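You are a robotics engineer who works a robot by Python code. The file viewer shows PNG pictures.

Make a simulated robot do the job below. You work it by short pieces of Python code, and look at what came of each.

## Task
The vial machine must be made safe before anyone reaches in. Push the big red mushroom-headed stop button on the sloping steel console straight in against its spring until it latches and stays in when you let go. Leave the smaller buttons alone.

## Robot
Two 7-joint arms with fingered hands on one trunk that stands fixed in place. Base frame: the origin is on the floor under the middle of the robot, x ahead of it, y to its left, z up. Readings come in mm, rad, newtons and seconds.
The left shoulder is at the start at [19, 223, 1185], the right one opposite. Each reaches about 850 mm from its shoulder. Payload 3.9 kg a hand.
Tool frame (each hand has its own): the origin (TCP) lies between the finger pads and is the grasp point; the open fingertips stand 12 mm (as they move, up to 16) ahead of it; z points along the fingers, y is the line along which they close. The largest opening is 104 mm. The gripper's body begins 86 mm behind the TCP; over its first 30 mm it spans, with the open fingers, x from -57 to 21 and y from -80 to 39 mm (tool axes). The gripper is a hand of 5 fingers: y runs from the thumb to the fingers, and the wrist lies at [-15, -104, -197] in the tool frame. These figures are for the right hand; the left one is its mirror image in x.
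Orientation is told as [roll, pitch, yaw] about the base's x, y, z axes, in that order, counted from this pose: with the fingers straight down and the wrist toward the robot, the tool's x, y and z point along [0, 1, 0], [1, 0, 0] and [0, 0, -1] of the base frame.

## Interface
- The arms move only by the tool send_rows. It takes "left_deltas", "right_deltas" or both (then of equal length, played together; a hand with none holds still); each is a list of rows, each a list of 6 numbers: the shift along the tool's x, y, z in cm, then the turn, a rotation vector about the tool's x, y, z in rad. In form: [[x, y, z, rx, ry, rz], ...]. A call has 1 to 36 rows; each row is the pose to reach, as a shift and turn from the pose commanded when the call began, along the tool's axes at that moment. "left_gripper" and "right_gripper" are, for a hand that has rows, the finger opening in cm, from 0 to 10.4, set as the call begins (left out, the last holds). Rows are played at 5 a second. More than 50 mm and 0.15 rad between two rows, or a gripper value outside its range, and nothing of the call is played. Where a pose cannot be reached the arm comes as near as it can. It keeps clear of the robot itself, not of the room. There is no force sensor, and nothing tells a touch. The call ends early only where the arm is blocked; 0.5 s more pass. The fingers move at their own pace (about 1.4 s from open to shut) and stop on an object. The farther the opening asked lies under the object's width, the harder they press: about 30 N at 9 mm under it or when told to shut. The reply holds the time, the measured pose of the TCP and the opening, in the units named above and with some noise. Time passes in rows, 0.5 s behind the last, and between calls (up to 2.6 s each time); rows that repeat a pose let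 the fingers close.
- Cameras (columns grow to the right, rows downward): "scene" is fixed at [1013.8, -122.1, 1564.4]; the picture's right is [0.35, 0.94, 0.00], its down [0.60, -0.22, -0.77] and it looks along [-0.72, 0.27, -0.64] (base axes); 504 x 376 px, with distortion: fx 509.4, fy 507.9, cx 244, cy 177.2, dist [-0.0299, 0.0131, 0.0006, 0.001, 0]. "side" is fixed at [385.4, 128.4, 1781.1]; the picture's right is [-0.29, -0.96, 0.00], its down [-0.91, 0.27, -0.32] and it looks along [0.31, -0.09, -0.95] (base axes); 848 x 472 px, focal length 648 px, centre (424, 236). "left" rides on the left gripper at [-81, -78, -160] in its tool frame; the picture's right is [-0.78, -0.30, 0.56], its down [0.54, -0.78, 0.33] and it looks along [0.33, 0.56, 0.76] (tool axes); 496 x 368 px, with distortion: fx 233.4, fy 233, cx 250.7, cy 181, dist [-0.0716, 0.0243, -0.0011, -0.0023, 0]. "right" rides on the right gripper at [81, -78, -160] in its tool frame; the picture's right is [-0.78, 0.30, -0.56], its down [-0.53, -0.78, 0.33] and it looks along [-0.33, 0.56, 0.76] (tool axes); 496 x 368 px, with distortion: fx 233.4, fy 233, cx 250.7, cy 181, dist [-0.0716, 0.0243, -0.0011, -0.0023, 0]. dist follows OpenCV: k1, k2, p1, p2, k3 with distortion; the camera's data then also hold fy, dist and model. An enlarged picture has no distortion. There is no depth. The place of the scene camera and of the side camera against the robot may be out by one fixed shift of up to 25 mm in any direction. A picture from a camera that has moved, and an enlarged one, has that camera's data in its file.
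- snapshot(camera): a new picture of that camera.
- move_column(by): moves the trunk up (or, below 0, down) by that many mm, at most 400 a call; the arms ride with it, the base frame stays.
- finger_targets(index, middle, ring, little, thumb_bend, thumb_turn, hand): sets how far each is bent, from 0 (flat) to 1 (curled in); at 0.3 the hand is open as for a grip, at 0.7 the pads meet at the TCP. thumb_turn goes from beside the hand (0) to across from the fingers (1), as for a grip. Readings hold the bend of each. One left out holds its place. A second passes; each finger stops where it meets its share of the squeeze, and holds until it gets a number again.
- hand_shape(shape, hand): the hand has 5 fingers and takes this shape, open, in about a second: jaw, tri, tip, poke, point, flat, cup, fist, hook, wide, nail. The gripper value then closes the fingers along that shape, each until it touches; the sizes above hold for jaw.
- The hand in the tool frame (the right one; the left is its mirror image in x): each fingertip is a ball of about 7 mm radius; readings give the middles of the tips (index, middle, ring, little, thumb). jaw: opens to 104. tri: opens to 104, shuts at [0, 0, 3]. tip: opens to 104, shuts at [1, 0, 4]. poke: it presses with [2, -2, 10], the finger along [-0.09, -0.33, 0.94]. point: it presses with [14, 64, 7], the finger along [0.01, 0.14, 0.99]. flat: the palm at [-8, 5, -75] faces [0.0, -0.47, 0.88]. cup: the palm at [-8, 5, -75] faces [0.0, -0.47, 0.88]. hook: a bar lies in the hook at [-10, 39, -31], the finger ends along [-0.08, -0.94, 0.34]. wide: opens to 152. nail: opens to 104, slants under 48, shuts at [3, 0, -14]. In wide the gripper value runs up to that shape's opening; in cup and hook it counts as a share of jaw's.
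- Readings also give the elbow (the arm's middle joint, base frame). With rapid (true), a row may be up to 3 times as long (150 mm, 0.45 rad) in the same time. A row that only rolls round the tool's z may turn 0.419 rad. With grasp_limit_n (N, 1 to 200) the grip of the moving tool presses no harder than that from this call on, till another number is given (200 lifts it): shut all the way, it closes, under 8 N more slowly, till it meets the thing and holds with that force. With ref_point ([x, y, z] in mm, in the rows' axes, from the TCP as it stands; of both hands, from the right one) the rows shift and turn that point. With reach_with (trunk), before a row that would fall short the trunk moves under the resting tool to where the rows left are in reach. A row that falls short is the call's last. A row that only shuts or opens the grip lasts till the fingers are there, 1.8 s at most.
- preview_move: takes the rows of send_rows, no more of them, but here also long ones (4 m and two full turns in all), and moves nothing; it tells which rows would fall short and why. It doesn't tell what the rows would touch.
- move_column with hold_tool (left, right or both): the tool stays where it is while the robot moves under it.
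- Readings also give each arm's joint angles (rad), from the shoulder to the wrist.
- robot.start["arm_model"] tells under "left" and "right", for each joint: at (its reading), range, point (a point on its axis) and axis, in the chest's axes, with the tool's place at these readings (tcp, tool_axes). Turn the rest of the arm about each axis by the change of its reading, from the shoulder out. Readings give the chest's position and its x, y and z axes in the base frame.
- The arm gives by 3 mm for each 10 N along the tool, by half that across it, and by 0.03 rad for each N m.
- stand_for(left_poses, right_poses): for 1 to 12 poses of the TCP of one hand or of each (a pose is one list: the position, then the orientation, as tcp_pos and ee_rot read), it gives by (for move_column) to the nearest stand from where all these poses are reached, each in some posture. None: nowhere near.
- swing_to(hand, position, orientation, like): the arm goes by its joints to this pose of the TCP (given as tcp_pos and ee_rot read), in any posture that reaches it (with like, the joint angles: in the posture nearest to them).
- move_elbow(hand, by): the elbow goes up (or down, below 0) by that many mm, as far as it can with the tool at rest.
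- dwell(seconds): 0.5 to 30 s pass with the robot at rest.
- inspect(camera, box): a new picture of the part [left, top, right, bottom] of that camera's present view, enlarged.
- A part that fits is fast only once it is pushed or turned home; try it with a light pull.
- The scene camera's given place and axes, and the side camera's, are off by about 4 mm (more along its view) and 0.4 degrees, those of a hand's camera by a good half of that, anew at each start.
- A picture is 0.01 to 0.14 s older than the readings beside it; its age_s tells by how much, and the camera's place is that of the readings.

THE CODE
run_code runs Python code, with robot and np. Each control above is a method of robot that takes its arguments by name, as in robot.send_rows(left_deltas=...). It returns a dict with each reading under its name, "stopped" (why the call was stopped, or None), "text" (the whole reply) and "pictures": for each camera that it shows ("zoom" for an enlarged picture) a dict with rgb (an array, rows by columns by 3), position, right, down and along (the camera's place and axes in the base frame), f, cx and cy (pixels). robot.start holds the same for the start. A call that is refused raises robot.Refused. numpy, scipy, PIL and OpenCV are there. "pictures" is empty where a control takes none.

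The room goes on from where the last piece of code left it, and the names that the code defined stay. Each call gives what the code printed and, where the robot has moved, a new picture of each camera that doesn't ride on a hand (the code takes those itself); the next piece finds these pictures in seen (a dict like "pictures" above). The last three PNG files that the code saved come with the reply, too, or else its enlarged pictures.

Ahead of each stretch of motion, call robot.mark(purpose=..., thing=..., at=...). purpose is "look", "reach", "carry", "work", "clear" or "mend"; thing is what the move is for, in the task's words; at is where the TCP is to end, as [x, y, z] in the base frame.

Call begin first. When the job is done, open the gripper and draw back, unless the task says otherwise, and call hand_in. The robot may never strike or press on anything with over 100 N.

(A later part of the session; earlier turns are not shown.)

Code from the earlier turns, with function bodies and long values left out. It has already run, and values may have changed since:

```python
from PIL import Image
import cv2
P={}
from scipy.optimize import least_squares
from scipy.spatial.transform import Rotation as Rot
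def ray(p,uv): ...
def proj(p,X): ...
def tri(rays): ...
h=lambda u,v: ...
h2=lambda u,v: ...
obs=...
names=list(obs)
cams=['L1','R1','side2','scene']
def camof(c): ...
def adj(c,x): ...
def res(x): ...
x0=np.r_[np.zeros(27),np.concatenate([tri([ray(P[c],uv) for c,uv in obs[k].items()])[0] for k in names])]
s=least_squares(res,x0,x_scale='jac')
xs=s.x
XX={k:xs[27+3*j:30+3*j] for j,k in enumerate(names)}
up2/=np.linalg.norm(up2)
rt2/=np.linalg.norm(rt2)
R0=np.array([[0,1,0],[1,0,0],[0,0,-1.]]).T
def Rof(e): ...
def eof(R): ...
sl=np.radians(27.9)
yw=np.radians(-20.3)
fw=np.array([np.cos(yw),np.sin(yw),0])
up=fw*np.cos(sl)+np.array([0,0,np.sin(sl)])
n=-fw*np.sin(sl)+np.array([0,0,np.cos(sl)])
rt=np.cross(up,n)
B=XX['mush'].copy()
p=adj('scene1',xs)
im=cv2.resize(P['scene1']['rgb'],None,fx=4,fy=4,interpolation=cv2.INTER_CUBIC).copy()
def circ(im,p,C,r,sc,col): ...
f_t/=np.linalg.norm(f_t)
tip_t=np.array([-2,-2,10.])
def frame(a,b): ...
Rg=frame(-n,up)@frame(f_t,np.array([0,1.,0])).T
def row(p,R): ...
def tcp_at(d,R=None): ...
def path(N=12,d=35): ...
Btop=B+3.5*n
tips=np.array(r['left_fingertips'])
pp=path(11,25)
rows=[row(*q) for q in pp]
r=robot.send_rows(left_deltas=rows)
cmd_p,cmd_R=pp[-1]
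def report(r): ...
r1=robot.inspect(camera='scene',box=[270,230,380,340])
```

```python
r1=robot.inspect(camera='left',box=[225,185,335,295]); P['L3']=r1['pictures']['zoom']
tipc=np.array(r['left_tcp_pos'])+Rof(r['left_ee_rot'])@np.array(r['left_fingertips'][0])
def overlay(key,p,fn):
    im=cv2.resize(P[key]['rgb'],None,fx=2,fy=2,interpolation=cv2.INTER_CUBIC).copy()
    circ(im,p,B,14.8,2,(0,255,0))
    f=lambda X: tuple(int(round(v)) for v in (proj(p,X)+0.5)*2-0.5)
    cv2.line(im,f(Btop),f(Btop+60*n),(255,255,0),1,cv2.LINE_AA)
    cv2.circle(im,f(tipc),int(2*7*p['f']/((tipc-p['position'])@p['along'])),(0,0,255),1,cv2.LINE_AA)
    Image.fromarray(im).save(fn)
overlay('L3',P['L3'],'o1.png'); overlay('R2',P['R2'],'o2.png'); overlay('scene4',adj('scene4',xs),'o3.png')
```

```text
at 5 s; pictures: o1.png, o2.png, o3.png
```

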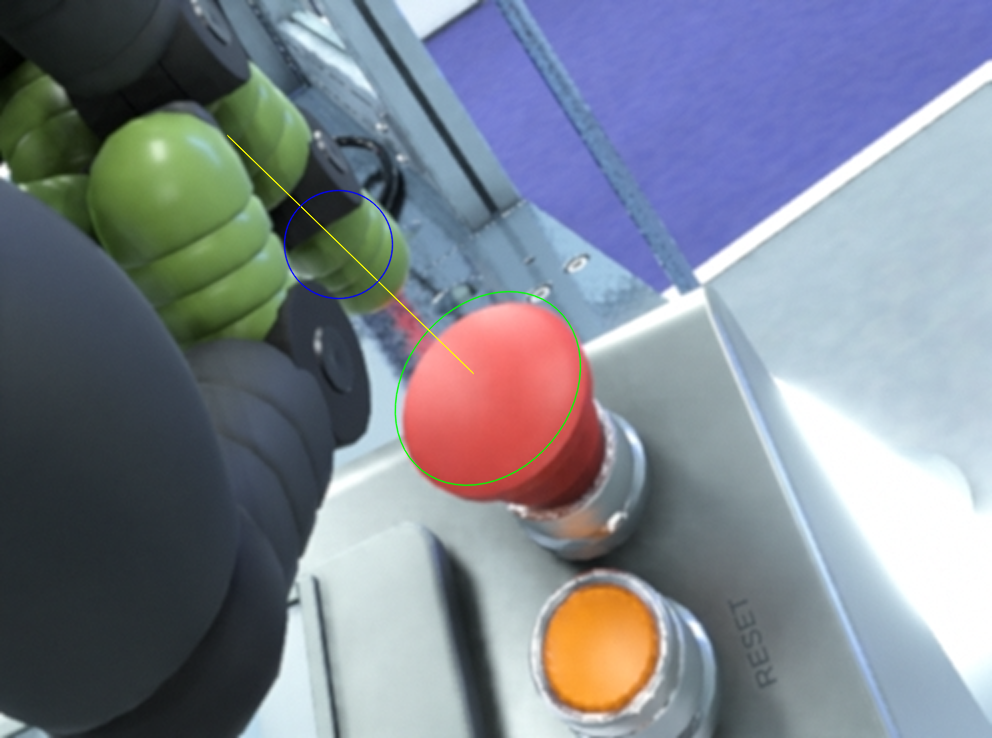

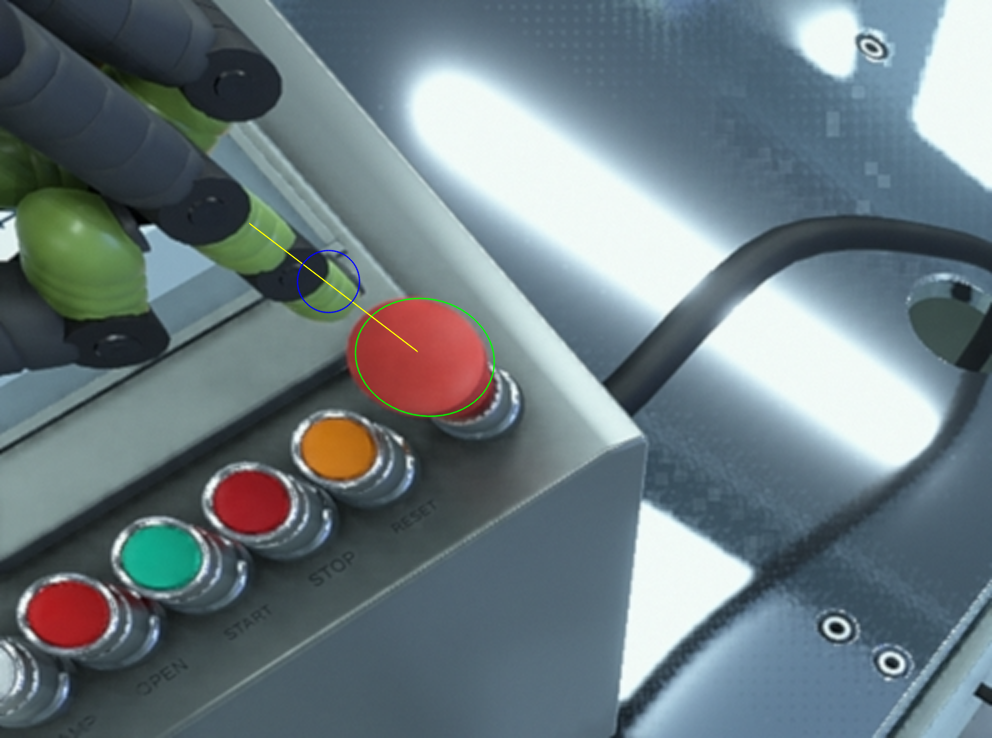

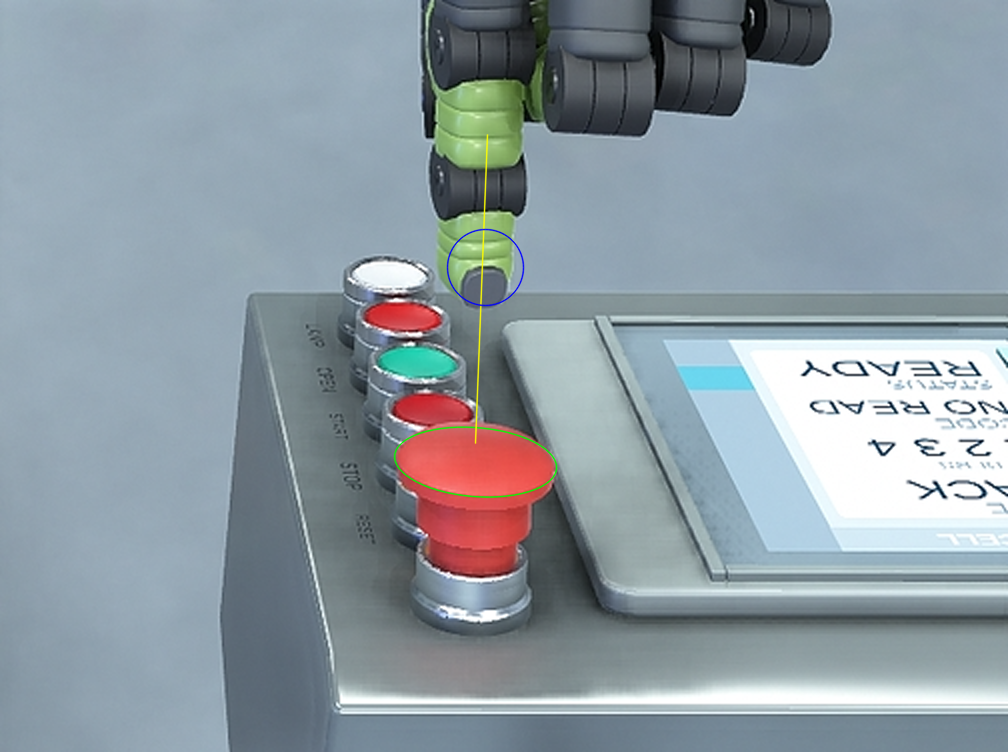

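```python
robot.mark(purpose='work',thing='big red mushroom-headed stop button',at=[float(v) for v in tcp_at(-17)])
ds=[19,11,4,-1,-5,-8.5,-12,-15,-17]
r=robot.send_rows(left_deltas=[row(tcp_at(d),Rg) for d in ds]); print(r['text'])
cmd_p,cmd_R=tcp_at(ds[-1]),Rg
report(r)
def look(fn):
    z=robot.inspect(camera='scene',box=[290,270,354,334])['pictures']['zoom']
    a=np.hstack([P['ref']['rgb'][:,100:400],z['rgb'][:,100:400]])
    Image.fromarray(a).resize((1200,752),Image.LANCZOS).save(fn); return z
P['press1']=look('cmp1.png')
r1=robot.inspect(camera='left',box=[205,165,315,275]); Image.fromarray(r1['pictures']['zoom']['rgb']).resize((992,738),Image.LANCZOS).save('L4.png')
```

```text
t: 6.9
left_tcp_pos: [671.4, 119.5, 1043.3]
left_ee_rot: [-0.102, -0.84, -0.351]
left_gripper_width: 0.0
left_shape: poke
left_bend: [0.71, 0.93, 0.95, 0.96, 1.0, 1.0]
left_fingertips: [[-2.4, -0.1, 3.7], [9.5, -4.2, -47.3], [24.7, -7.3, -56.9], [36.7, -9.0, -61.7], [-5.9, -3.5, -41.0]]
left_joint angles: [0.923, 0.604, -0.808, 1.581, 0.41, -0.445, 0.637]
left_elbow: [244.0, 396.3, 1020.5]
right_tcp_pos: [556.4, -120.4, 1218.5]
right_ee_rot: [-0.002, 0.002, 0.0]
right_gripper_width: 103.5
right_shape: jaw
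right_bend: [0.3, 0.3, 0.3, 0.3, 0.3, 0.97]
right_fingertips: [[6.2, 57.6, 2.3], [-11.2, 59.6, 4.1], [-27.6, 59.1, -0.1], [-43.1, 57.2, -19.3], [-0.2, -59.0, 2.0]]
right_joint angles: [1.878, 0.482, -1.239, 1.443, -1.915, 1.676, -2.253]
right_elbow: [306.5, -355.8, 1272.3]
left joints allow a turn about the tool's z of: [0.349, -3.665]
trunk travel left (down, up): [-300.0, 91.0]
chest position: [-22.3, 1.0, 1185.8]
chest axes: [[0.9995, 0.0003, -0.0304], [-0.0003, 1.0, -0.0006], [0.0304, 0.0006, 0.9995]]
tcp err (rt,up,n) [ 3.572  0.465 12.16 ] rot err [-0.017 -0.004 -0.001]
  tip [3.4 0.2 1.8]
  tip [-13.5 -20.8  46.9]
  tip [-29.6 -26.5  53.3]
  tip [-42.  -29.4  56.1]
  tip [  2.4 -18.5  42.7]
[0.71, 0.93, 0.95, 0.96, 1.0, 1.0] None
at 7 s; pictures: scene, side, cmp1.png, L4.png
```

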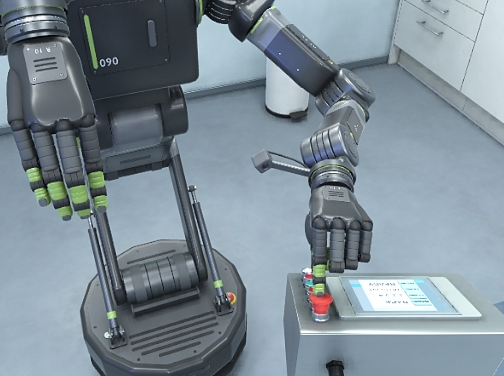

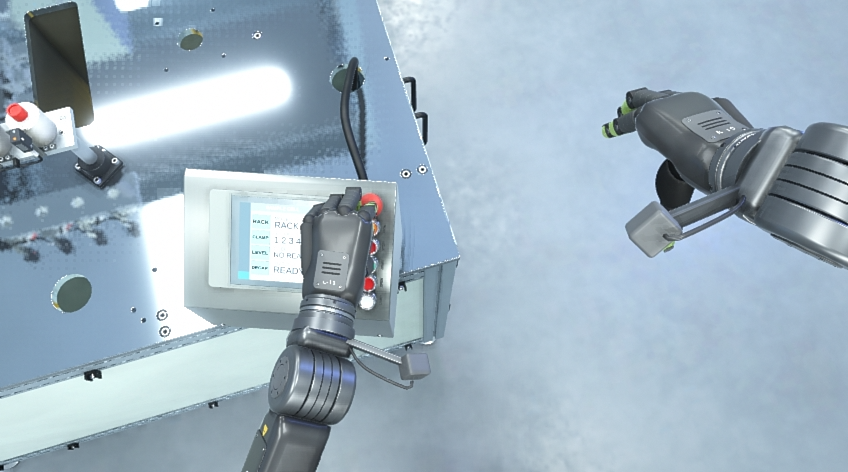

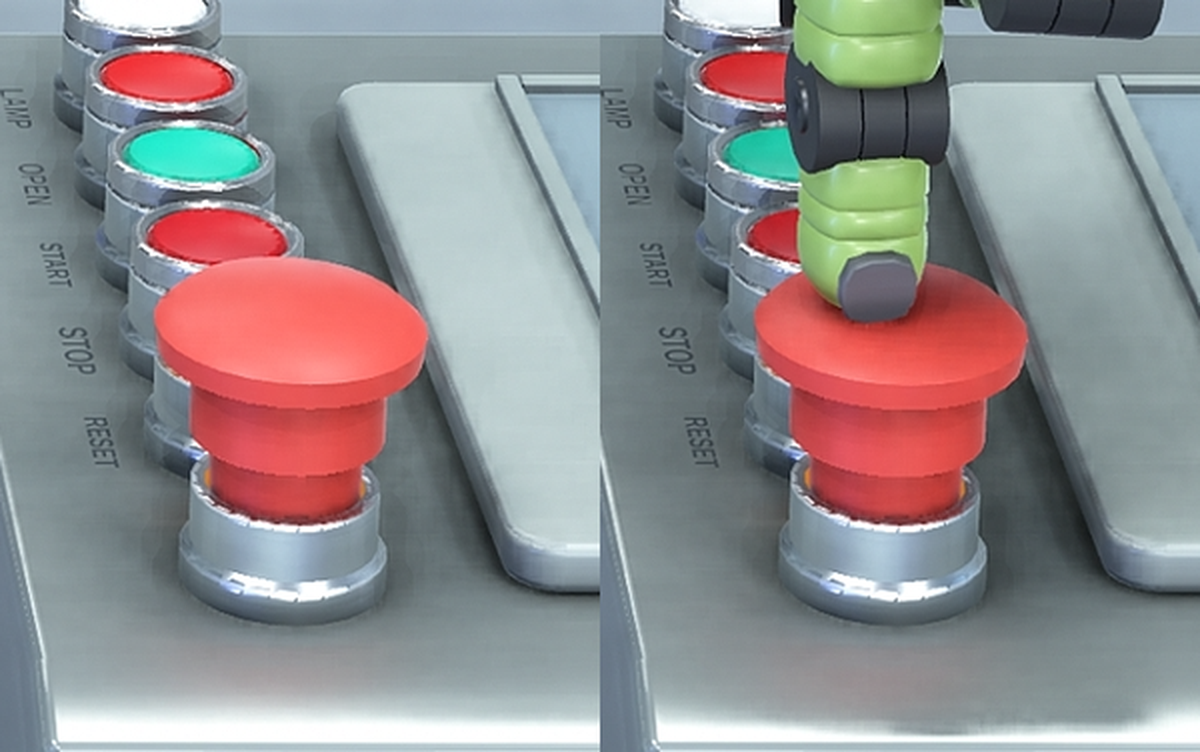

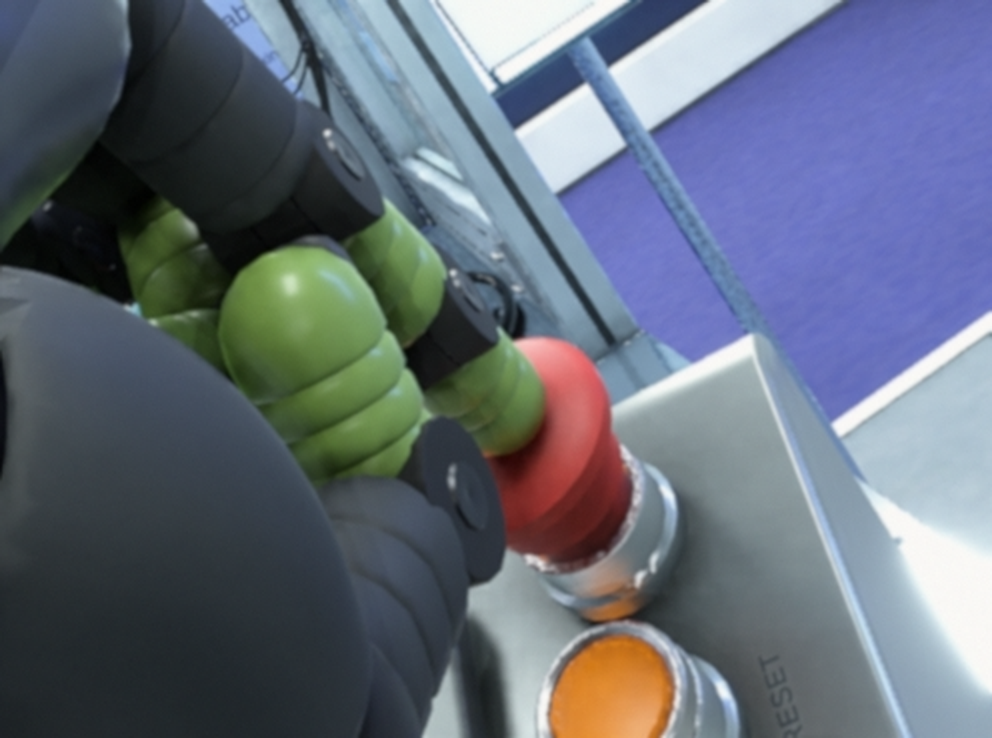

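```python
tg=[tcp_at(d)-rt*s for d,s in [(-19,0.6),(-21,1.2),(-23,1.8),(-25,2.2)]]
robot.mark(purpose='work',thing='big red mushroom-headed stop button',at=[float(v) for v in tg[-1]])
r=robot.send_rows(left_deltas=[row(p,Rg) for p in tg]); print(r['text'])
cmd_p,cmd_R=tg[-1],Rg
report(r)
P['press2']=look('cmp2.png')
```

```text
t: 8.2
left_tcp_pos: [671.3, 120.3, 1044.0]
left_ee_rot: [-0.102, -0.851, -0.356]
left_gripper_width: 0.0
left_shape: poke
left_bend: [0.71, 0.93, 0.95, 0.96, 1.0, 1.0]
left_fingertips: [[-2.9, -1.5, 3.1], [9.5, -4.2, -47.3], [24.7, -7.3, -56.9], [36.7, -9.0, -61.7], [-5.9, -3.5, -41.0]]
left_joint angles: [0.923, 0.599, -0.812, 1.562, 0.412, -0.421, 0.63]
left_elbow: [242.9, 396.6, 1018.1]
right_tcp_pos: [553.9, -120.3, 1219.7]
right_ee_rot: [-0.003, -0.002, -0.001]
right_gripper_width: 103.5
right_shape: jaw
right_bend: [0.3, 0.3, 0.3, 0.3, 0.3, 0.97]
right_fingertips: [[6.2, 57.6, 2.3], [-11.2, 59.6, 4.1], [-27.6, 59.1, -0.1], [-43.1, 57.2, -19.3], [-0.2, -59.0, 2.0]]
right_joint angles: [1.878, 0.482, -1.241, 1.44, -1.915, 1.674, -2.255]
right_elbow: [306.5, -355.8, 1272.3]
left joints allow a turn about the tool's z of: [0.349, -3.665]
trunk travel left (down, up): [-300.0, 91.0]
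chest position: [-25.5, 0.2, 1185.2]
chest axes: [[0.9996, 0.0002, -0.028], [-0.0002, 1.0, -0.0006], [0.028, 0.0006, 0.9996]]
tcp err (rt,up,n) [ 5.056  0.465 20.953] rot err [-0.028 -0.008  0.004]
  tip [ 3.1 -1.3  2.7]
  tip [-14.4 -21.2  47.4]
  tip [-30.5 -26.9  53.8]
  tip [-43.  -29.7  56.5]
  tip [  1.6 -18.9  43.3]
[0.71, 0.93, 0.95, 0.96, 1.0, 1.0] None
at 8 s; pictures: scene, side, cmp2.png
```

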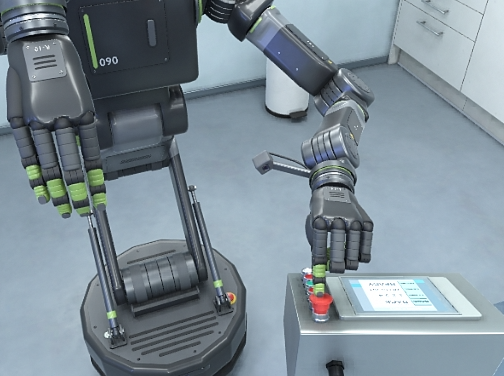

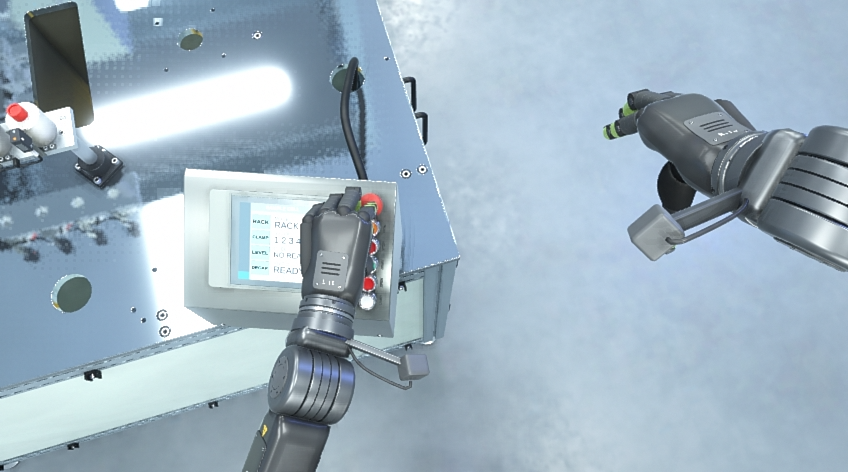

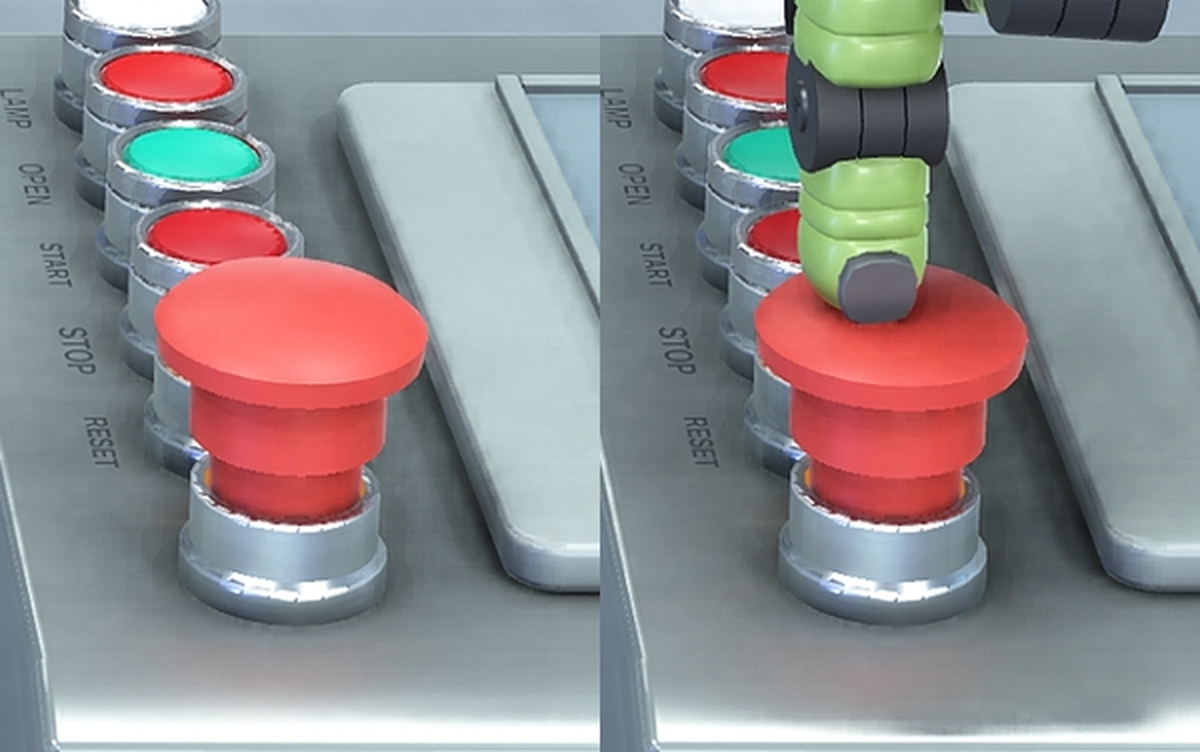

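```python
am=robot.start['arm_model']['left']
def fk(q,chest_p,chest_axes):
    pts=np.array(am['point'],float).copy(); ax=np.array(am['axis'],float).copy(); tcp=np.array(am['tcp'],float); T=np.array(am['tool_axes'],float).T
    for i in range(7):
        R=Rot.from_rotvec(ax[i]/np.linalg.norm(ax[i])*(q[i]-am['at'][i])).as_matrix(); o=pts[i].copy()
        for j in range(i+1,7): pts[j]=o+R@(pts[j]-o); ax[j]=R@ax[j]
        tcp=o+R@(tcp-o); T=R@T
    C=np.array(chest_axes).T; cp=np.array(chest_p)
    pts=pts@C.T+cp; ax=ax@C.T; tcp=C@tcp+cp; T=C@T
    J=np.vstack([np.cross(ax,(tcp-pts)/1000).T,ax.T])
    return tcp,T,J
s0=robot.start
t0,T0,J0=fk(s0['left_joint angles'],s0['chest position'],s0['chest axes'])
t2,T2,J2=fk(r['left_joint angles'],r['chest position'],r['chest axes'])
print(t0,t2,r['left_tcp_pos'])
print('torque per N now',J2[:3].T@n)
for nm,d in [('z',[0,0,1]),('x',[1,0,0]),('y',[0,1,0])]: print('start',nm,J0[:3].T@np.array(d))
# joint angles that the commanded pose would need with unflexed trunk
from scipy.optimize import least_squares
q_free=np.array([0.96,0.66,-0.806,1.676,0.457,-0.534,0.654]); cp0=[-18.8,0.5,1186.1]; ca0=[[0.9994,0.0,-0.0337],[0.0,1.0,-0.0004],[0.0337,0.0004,0.9994]]
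tf,Tf,Jf=fk(q_free,cp0,ca0); print('free',tf,eof(Tf))
def ik(dp):
    q=q_free.copy()
    for _ in range(20):
        t,T,J=fk(q,cp0,ca0); e=np.r_[(tf+dp-t)/1000,Rot.from_matrix(Tf@T.T).as_rotvec()]
        q=q+np.linalg.pinv(J)@e
    return q,np.linalg.svd(J)[2][-1]
for dp,qm in [(-42*n,[0.923,0.604,-0.808,1.581,0.41,-0.445,0.637]),(-50*n-2.2*rt,r['left_joint angles'])]:
    q,nul=ik(dp); print('defl',np.array(qm)-q,'null',nul)
```

```text
[ 505.597  274.141 1212.001] [ 669.271  119.234 1044.873] [671.3, 120.3, 1044.0]
torque per N now [ 0.519  0.005  0.369  0.301 -0.016  0.152  0.016]
start z [ 0.487  0.001  0.314  0.036 -0.053  0.091  0.009]
start x [-0.027 -0.051 -0.02  -0.132 -0.123  0.153  0.012]
start y [ 0.     0.486  0.024 -0.184 -0.157 -0.132 -0.035]
free [ 656.083  126.483 1073.623] [-0.096 -0.824 -0.353]
defl [-0.003  0.004  0.013  0.018  0.003 -0.004 -0.002] null [ 0.273  0.21  -0.489  0.    -0.336  0.132  0.715]
defl [-0.     0.007  0.015  0.026  0.006 -0.004 -0.002] null [ 0.262  0.2   -0.476  0.    -0.355  0.126  0.723]
at 8 s; pictures: none, as the robot has not moved
```

```python
def edges(z):
    a=z['rgb'].astype(float); out=[]
    # lower rim of head, lower rim of collar, chrome ring
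    g=a[:,232:256].mean(1)
    return g
def travel(z):
    a=P['ref']['rgb'].astype(np.float32); b=z['rgb'].astype(np.float32)
    red=lambda im:np.clip((im[...,0]-im[...,1]-20)/60,0,1)
    A,Bm=red(a),red(b)
    # lower edge of the head where it overhangs the grey face
    ea=A[150:215,298:306].sum(0)+150; eb=Bm[150:215,298:306].sum(0)+150
    ca=np.array([np.max(np.nonzero(A[150:215,c]>0.5)[0]) for c in range(298,308)])
    cb=np.array([np.max(np.nonzero(Bm[150:215,c]>0.5)[0]) for c in range(298,308)])
    lo=(Bm[180:215,296:306].sum(0)-A[180:215,296:306].sum(0)).mean()
    pa=adj('scene1',xs); s=P['ref']['f']/pa['f']*np.linalg.norm(proj(pa,B)-proj(pa,B-n))
    return lo/s,(cb-ca).mean()/s
print(travel(P['press1']),travel(P['press2']))
P['press2b']=look('cmp2b.png'); print(travel(P['press2b']))
r1=robot.inspect(camera='right',box=[0,50,130,180]); Image.fromarray(r1['pictures']['zoom']['rgb']).resize((992,738),Image.LANCZOS).save('R3.png')
r1=robot.snapshot(camera='left'); Image.fromarray(r1['pictures']['left']['rgb']).resize((992,736),Image.LANCZOS).save('L5.png')
print(r1['text'])
```

```text
(np.float64(0.12829789808210704), np.float64(0.16181718404526846)) (np.float64(0.27663034067326503), np.float64(0.23116740577895495))
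(np.float64(0.2754745598612668), np.float64(0.23116740577895495))
taken
at 8 s; pictures: cmp2b.png, R3.png, L5.png
```

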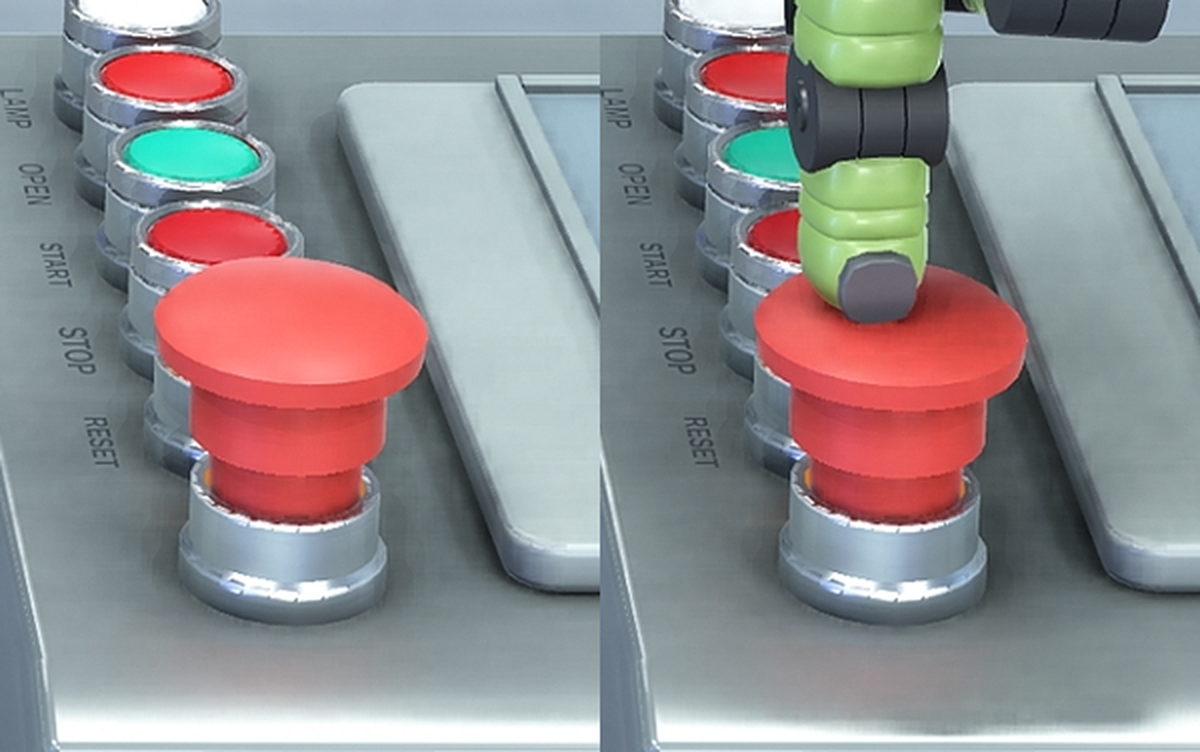

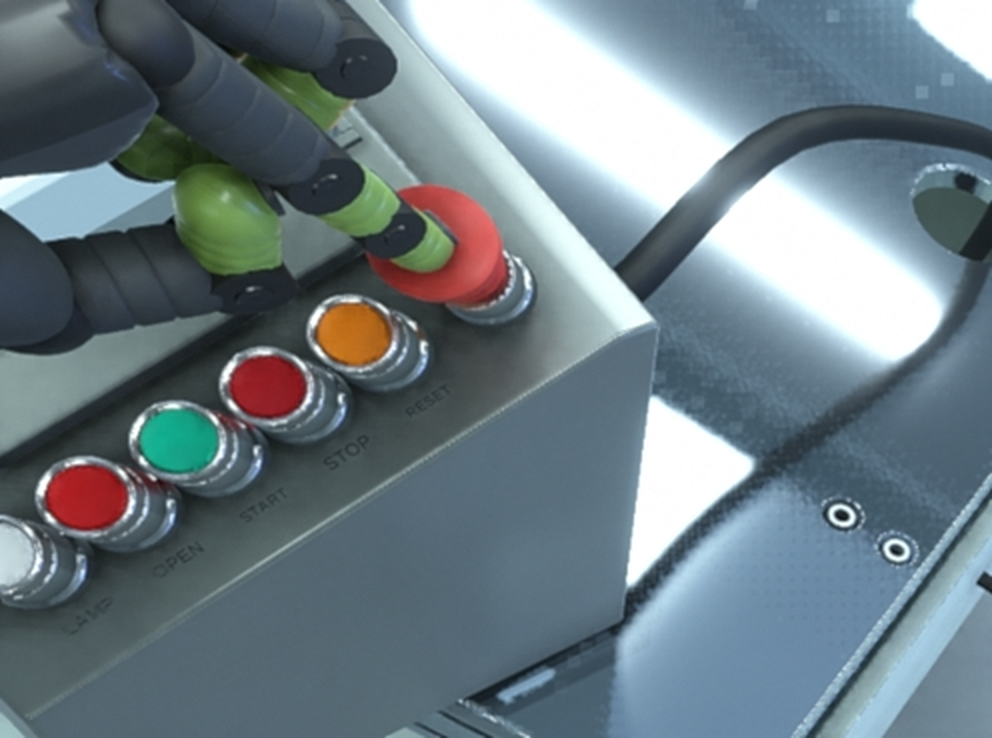

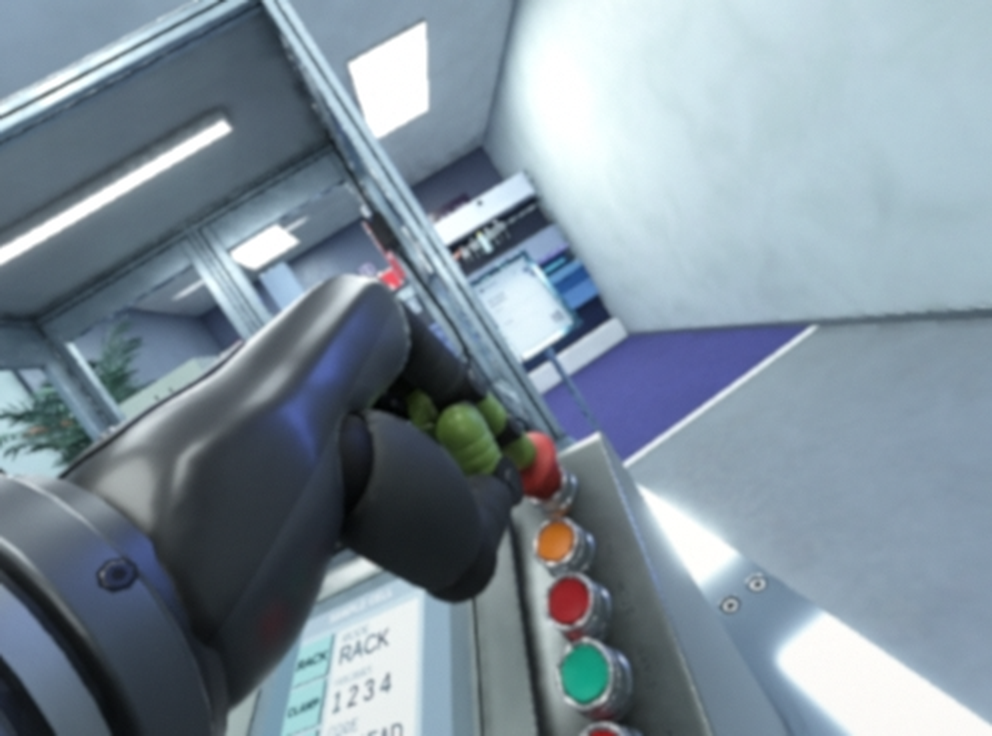

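```python
tg=[tcp_at(d)-rt*s for d,s in [(-27,2.6),(-29,3.0),(-30.5,3.3),(-32,3.6)]]
robot.mark(purpose='work',thing='big red mushroom-headed stop button',at=[float(v) for v in tg[-1]])
r=robot.send_rows(left_deltas=[row(p,Rg) for p in tg]); print(r['text'])
cmd_p,cmd_R=tg[-1],Rg
report(r)
P['press3']=look('cmp3.png'); print(travel(P['press3']))
```

```text
t: 9.6
left_tcp_pos: [674.6, 121.3, 1040.7]
left_ee_rot: [-0.103, -0.852, -0.358]
left_gripper_width: 0.0
left_shape: poke
left_bend: [0.71, 0.93, 0.95, 0.96, 1.0, 1.0]
left_fingertips: [[-2.6, -0.9, 2.8], [9.5, -4.2, -47.3], [24.7, -7.3, -56.9], [36.7, -9.0, -61.7], [-5.9, -3.5, -41.0]]
left_joint angles: [0.923, 0.592, -0.815, 1.539, 0.414, -0.398, 0.623]
left_elbow: [245.3, 392.6, 1018.7]
right_tcp_pos: [553.4, -120.4, 1220.0]
right_ee_rot: [-0.003, -0.002, -0.001]
right_gripper_width: 103.5
right_shape: jaw
right_bend: [0.3, 0.3, 0.3, 0.3, 0.3, 0.97]
right_fingertips: [[6.2, 57.6, 2.3], [-11.2, 59.6, 4.1], [-27.6, 59.1, -0.1], [-43.1, 57.2, -19.3], [-0.2, -59.0, 2.0]]
right_joint angles: [1.878, 0.48, -1.241, 1.438, -1.915, 1.672, -2.257]
right_elbow: [307.6, -359.4, 1273.1]
left joints allow a turn about the tool's z of: [0.349, -3.665]
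trunk travel left (down, up): [-300.0, 91.0]
chest position: [-26.3, -0.4, 1184.9]
chest axes: [[0.9996, 0.0002, -0.027], [-0.0002, 1.0, -0.0004], [0.027, 0.0004, 0.9996]]
tcp err (rt,up,n) [ 4.373  1.349 23.75 ] rot err [-0.028 -0.01   0.005]
  tip [ 0.7  0.1 -1. ]
  tip [-16.6 -20.3  43.1]
  tip [-32.8 -26.   49.5]
  tip [-45.2 -28.8  52.1]
  tip [ -0.6 -18.   39. ]
[0.71, 0.93, 0.95, 0.96, 1.0, 1.0] None
(np.float64(4.59676391682454), np.float64(4.715815077890681))
at 10 s; pictures: scene, side, cmp3.png
```

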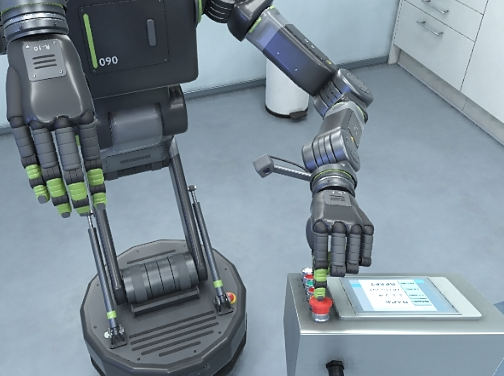

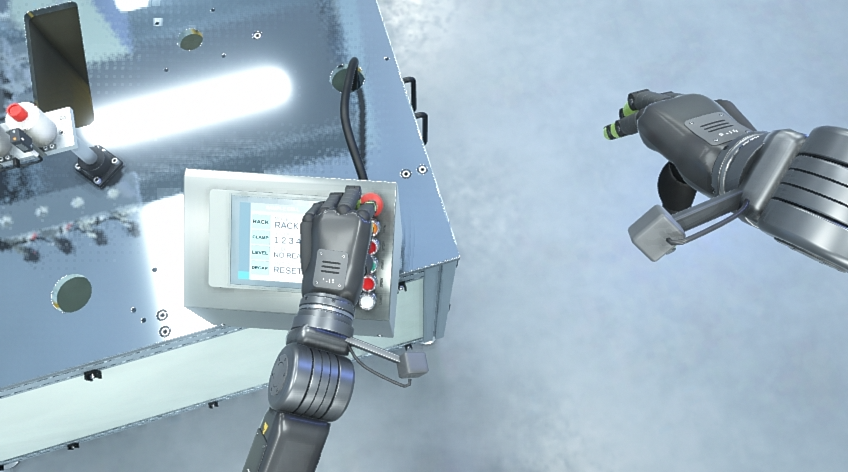

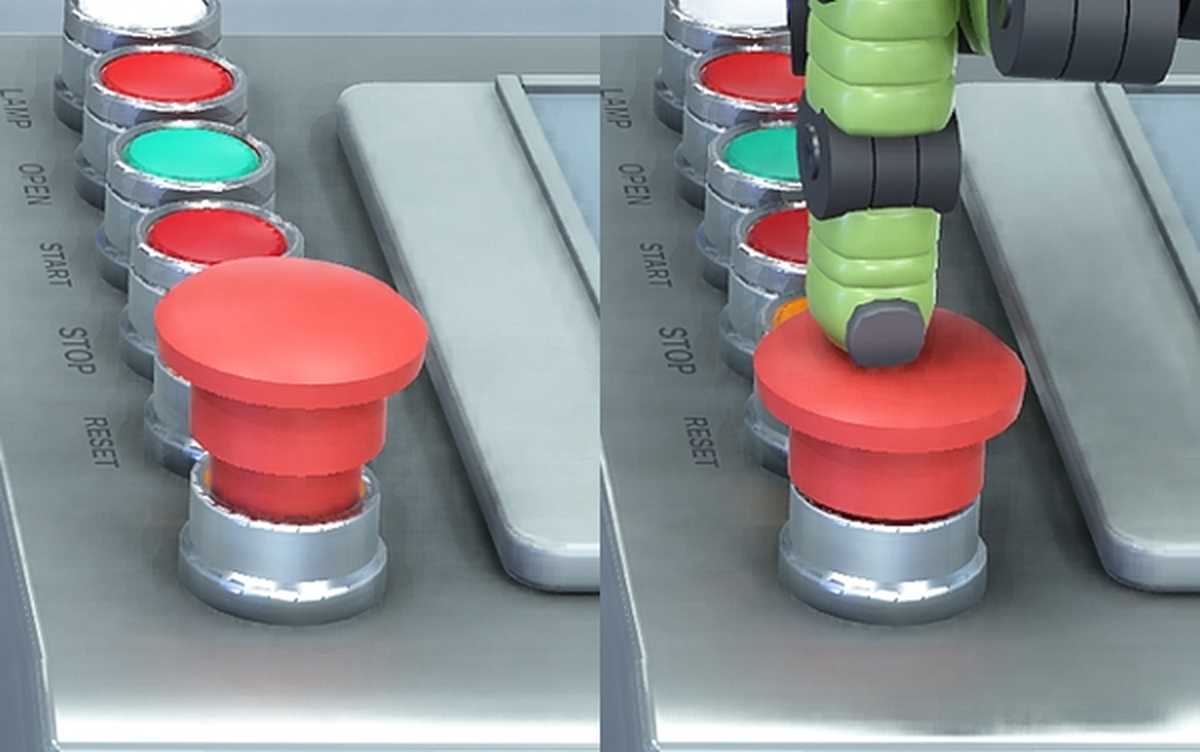

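```python
tg=[tcp_at(d)-rt*s-fw*b for d,s,b in [(-26,2.6,0),(-16,1.0,0),(-3,0,0),(15,0,0),(40,0,2),(68,0,9),(96,0,21),(120,0,36),(137,0,49),(146,0,57),(150,0,60)]]
robot.mark(purpose='clear',thing='big red mushroom-headed stop button',at=[float(v) for v in tg[-1]])
rows=[row(p,Rg) for p in tg]
pv=robot.preview_move(left_deltas=rows)['text']; print(pv)
assert 'every row is in reach' in pv
r=robot.send_rows(left_deltas=rows); print(r['text'])
cmd_p,cmd_R=tg[-1],Rg
P['after']=look('cmp4.png'); print(travel(P['after']))
```

```text
every row is in reach
left fingertips at the last pose, as now bent (base frame): [[547.0, 165.0, 1178.0], [517.0, 193.0, 1208.0], [516.0, 211.0, 1211.0], [515.0, 225.0, 1213.0], [515.0, 177.0, 1206.0]]
t: 12.2
left_tcp_pos: [546.1, 167.6, 1180.2]
left_ee_rot: [-0.101, -0.823, -0.349]
left_gripper_width: 0.0
left_shape: poke
left_bend: [0.71, 0.93, 0.95, 0.96, 1.0, 1.0]
left_fingertips: [[-2.6, -0.9, 2.8], [9.5, -4.2, -47.3], [24.7, -7.3, -56.9], [36.7, -9.0, -61.7], [-5.9, -3.5, -41.0]]
left_joint angles: [1.035, 0.955, -0.67, 2.117, 0.679, -0.82, 0.759]
left_elbow: [198.5, 481.9, 1091.6]
right_tcp_pos: [558.2, -119.5, 1216.2]
right_ee_rot: [-0.002, 0.004, 0.0]
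right_gripper_width: 103.5
right_shape: jaw
right_bend: [0.3, 0.3, 0.3, 0.3, 0.3, 0.97]
right_fingertips: [[6.2, 57.6, 2.3], [-11.2, 59.6, 4.1], [-27.6, 59.1, -0.1], [-43.1, 57.2, -19.3], [-0.2, -59.0, 2.0]]
right_joint angles: [1.881, 0.483, -1.239, 1.447, -1.913, 1.677, -2.251]
right_elbow: [302.1, -360.5, 1274.0]
left joints allow a turn about the tool's z of: [3.665, -1.396]
trunk travel left (down, up): [-300.0, 91.0]
chest position: [-19.2, 1.3, 1185.2]
chest axes: [[0.9994, 0.0, -0.0335], [0.0, 1.0, -0.0008], [0.0335, 0.0008, 0.9994]]
(np.float64(4.5859760046137055), np.float64(4.715815077890681))
at 12 s; pictures: scene, side, cmp4.png
```

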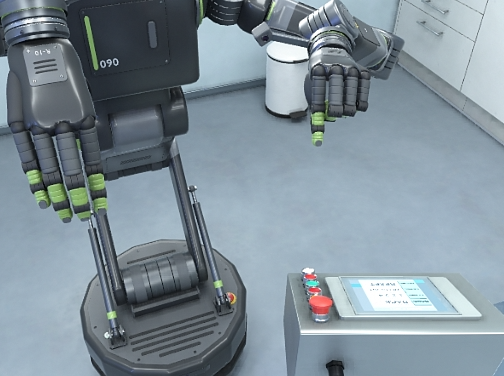

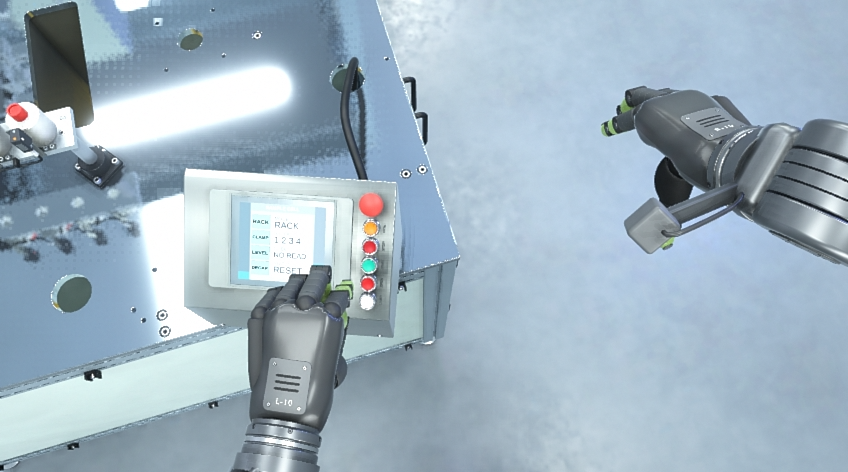

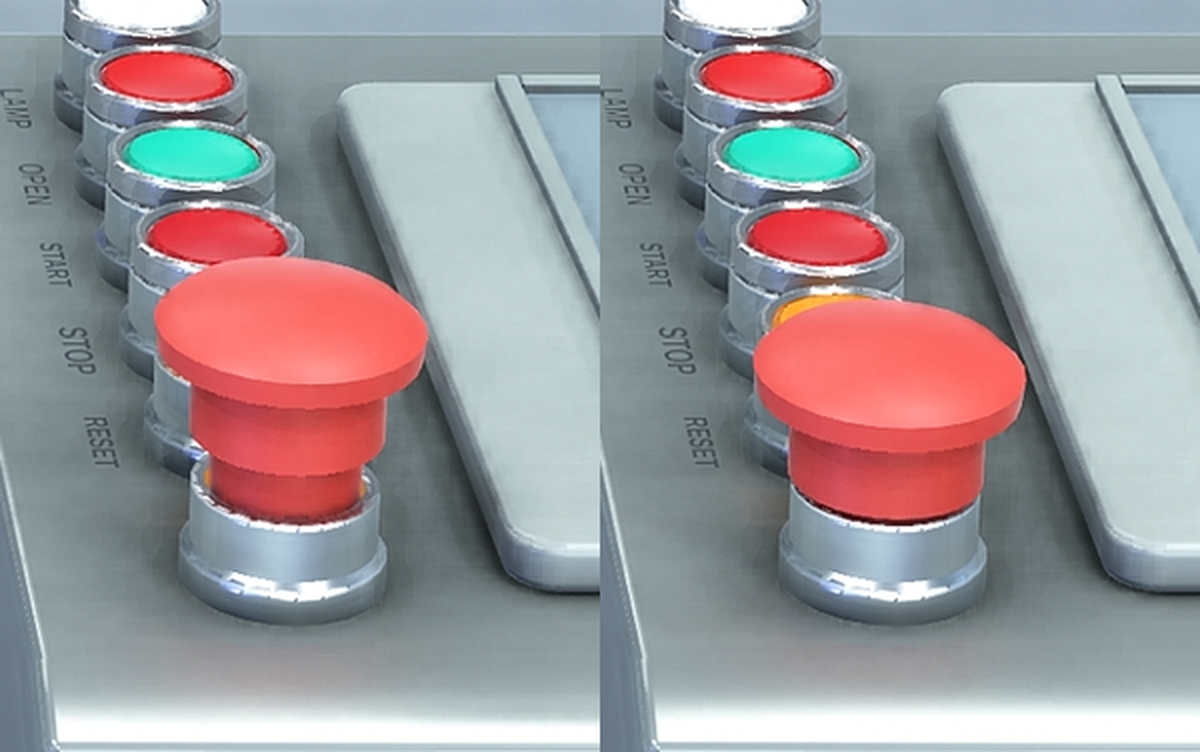

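```python
robot.mark(purpose='clear',thing='big red mushroom-headed stop button',at=[float(v) for v in cmd_p])
r=robot.hand_shape(shape='jaw',hand='left'); print(r['left_gripper_width'],r['left_shape'],r['left_bend'],r['left_tcp_pos'],r['stopped'])
P['final']=look('cmp5.png'); print(travel(P['final']))
r1=robot.inspect(camera='scene',box=[280,255,490,335]); Image.fromarray(r1['pictures']['zoom']['rgb']).rotate(180).resize((1008,752),Image.LANCZOS).save('fin.png')
```

```text
95.2 jaw [0.32, 0.35, 0.34, 0.41, 0.34, 0.97] [546.6, 167.4, 1179.8] None
(np.float64(4.587901929350573), np.float64(4.715815077890681))
at 13 s; pictures: scene, side, cmp5.png, fin.png
```

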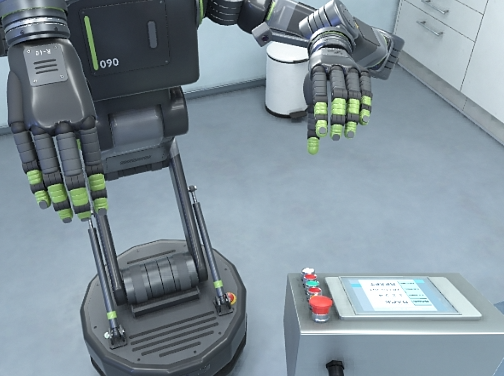

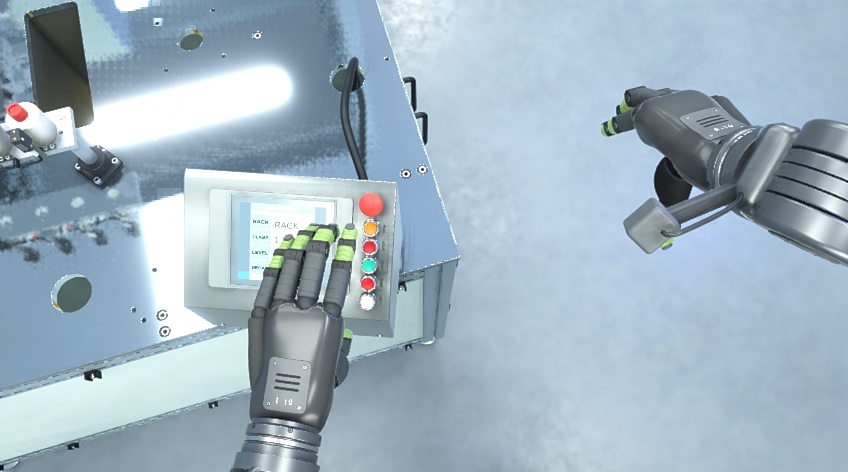

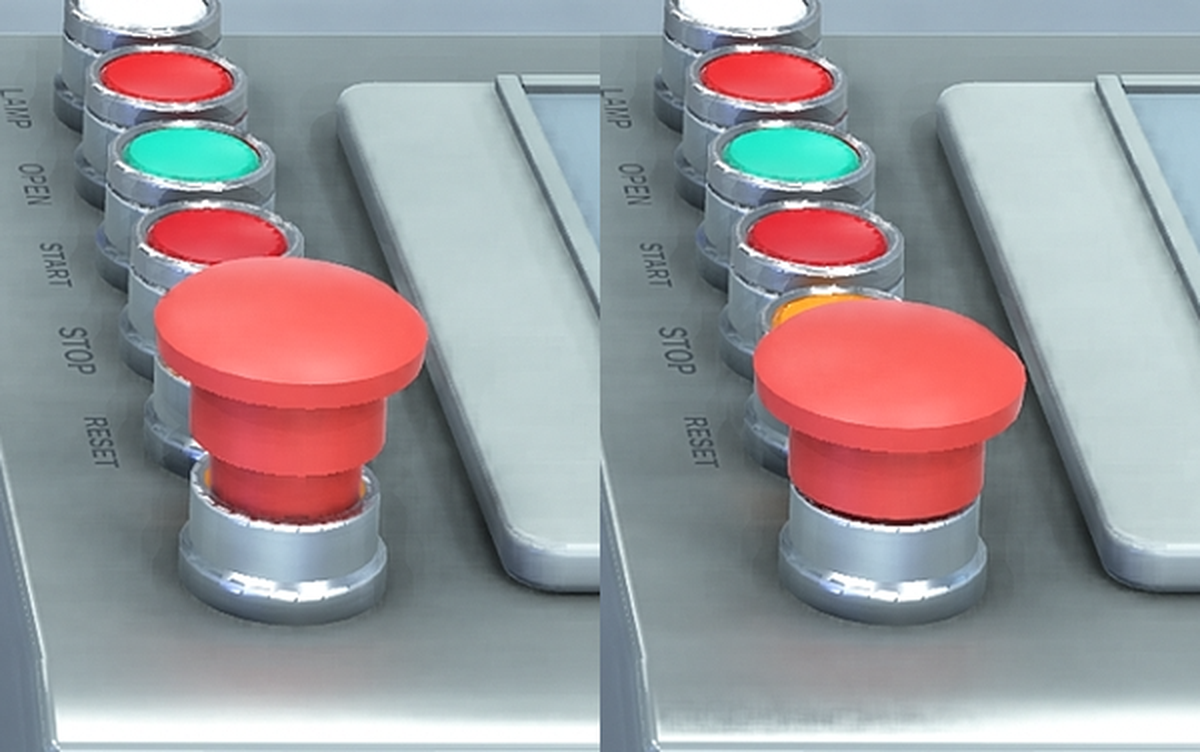

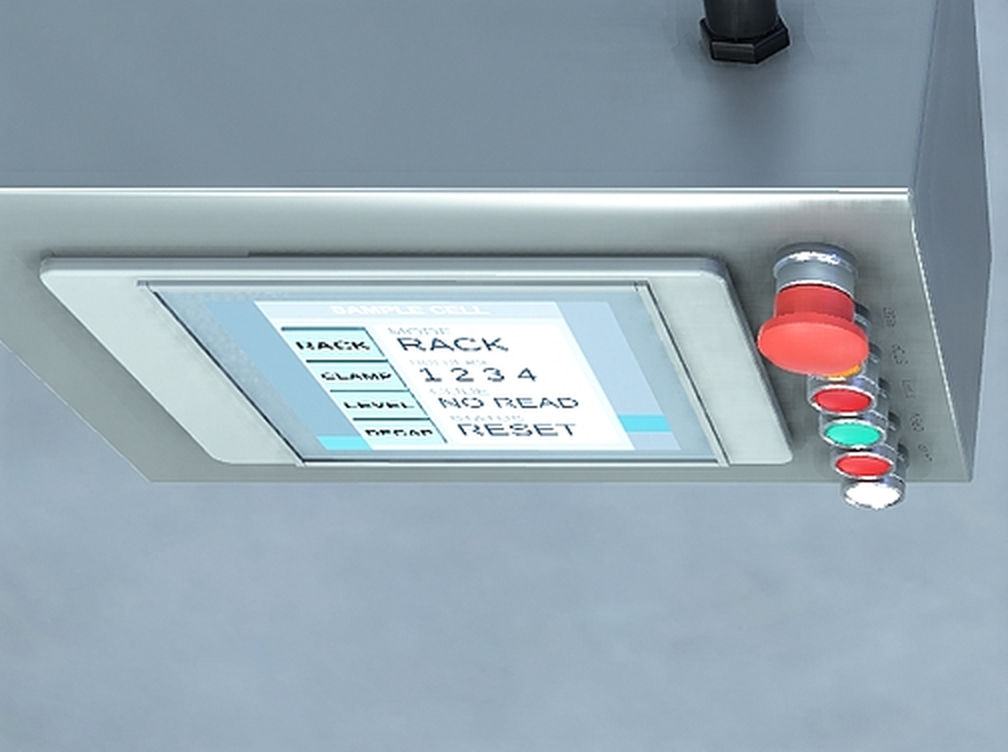

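Request:
hand_in()

```text
Handed in.
```

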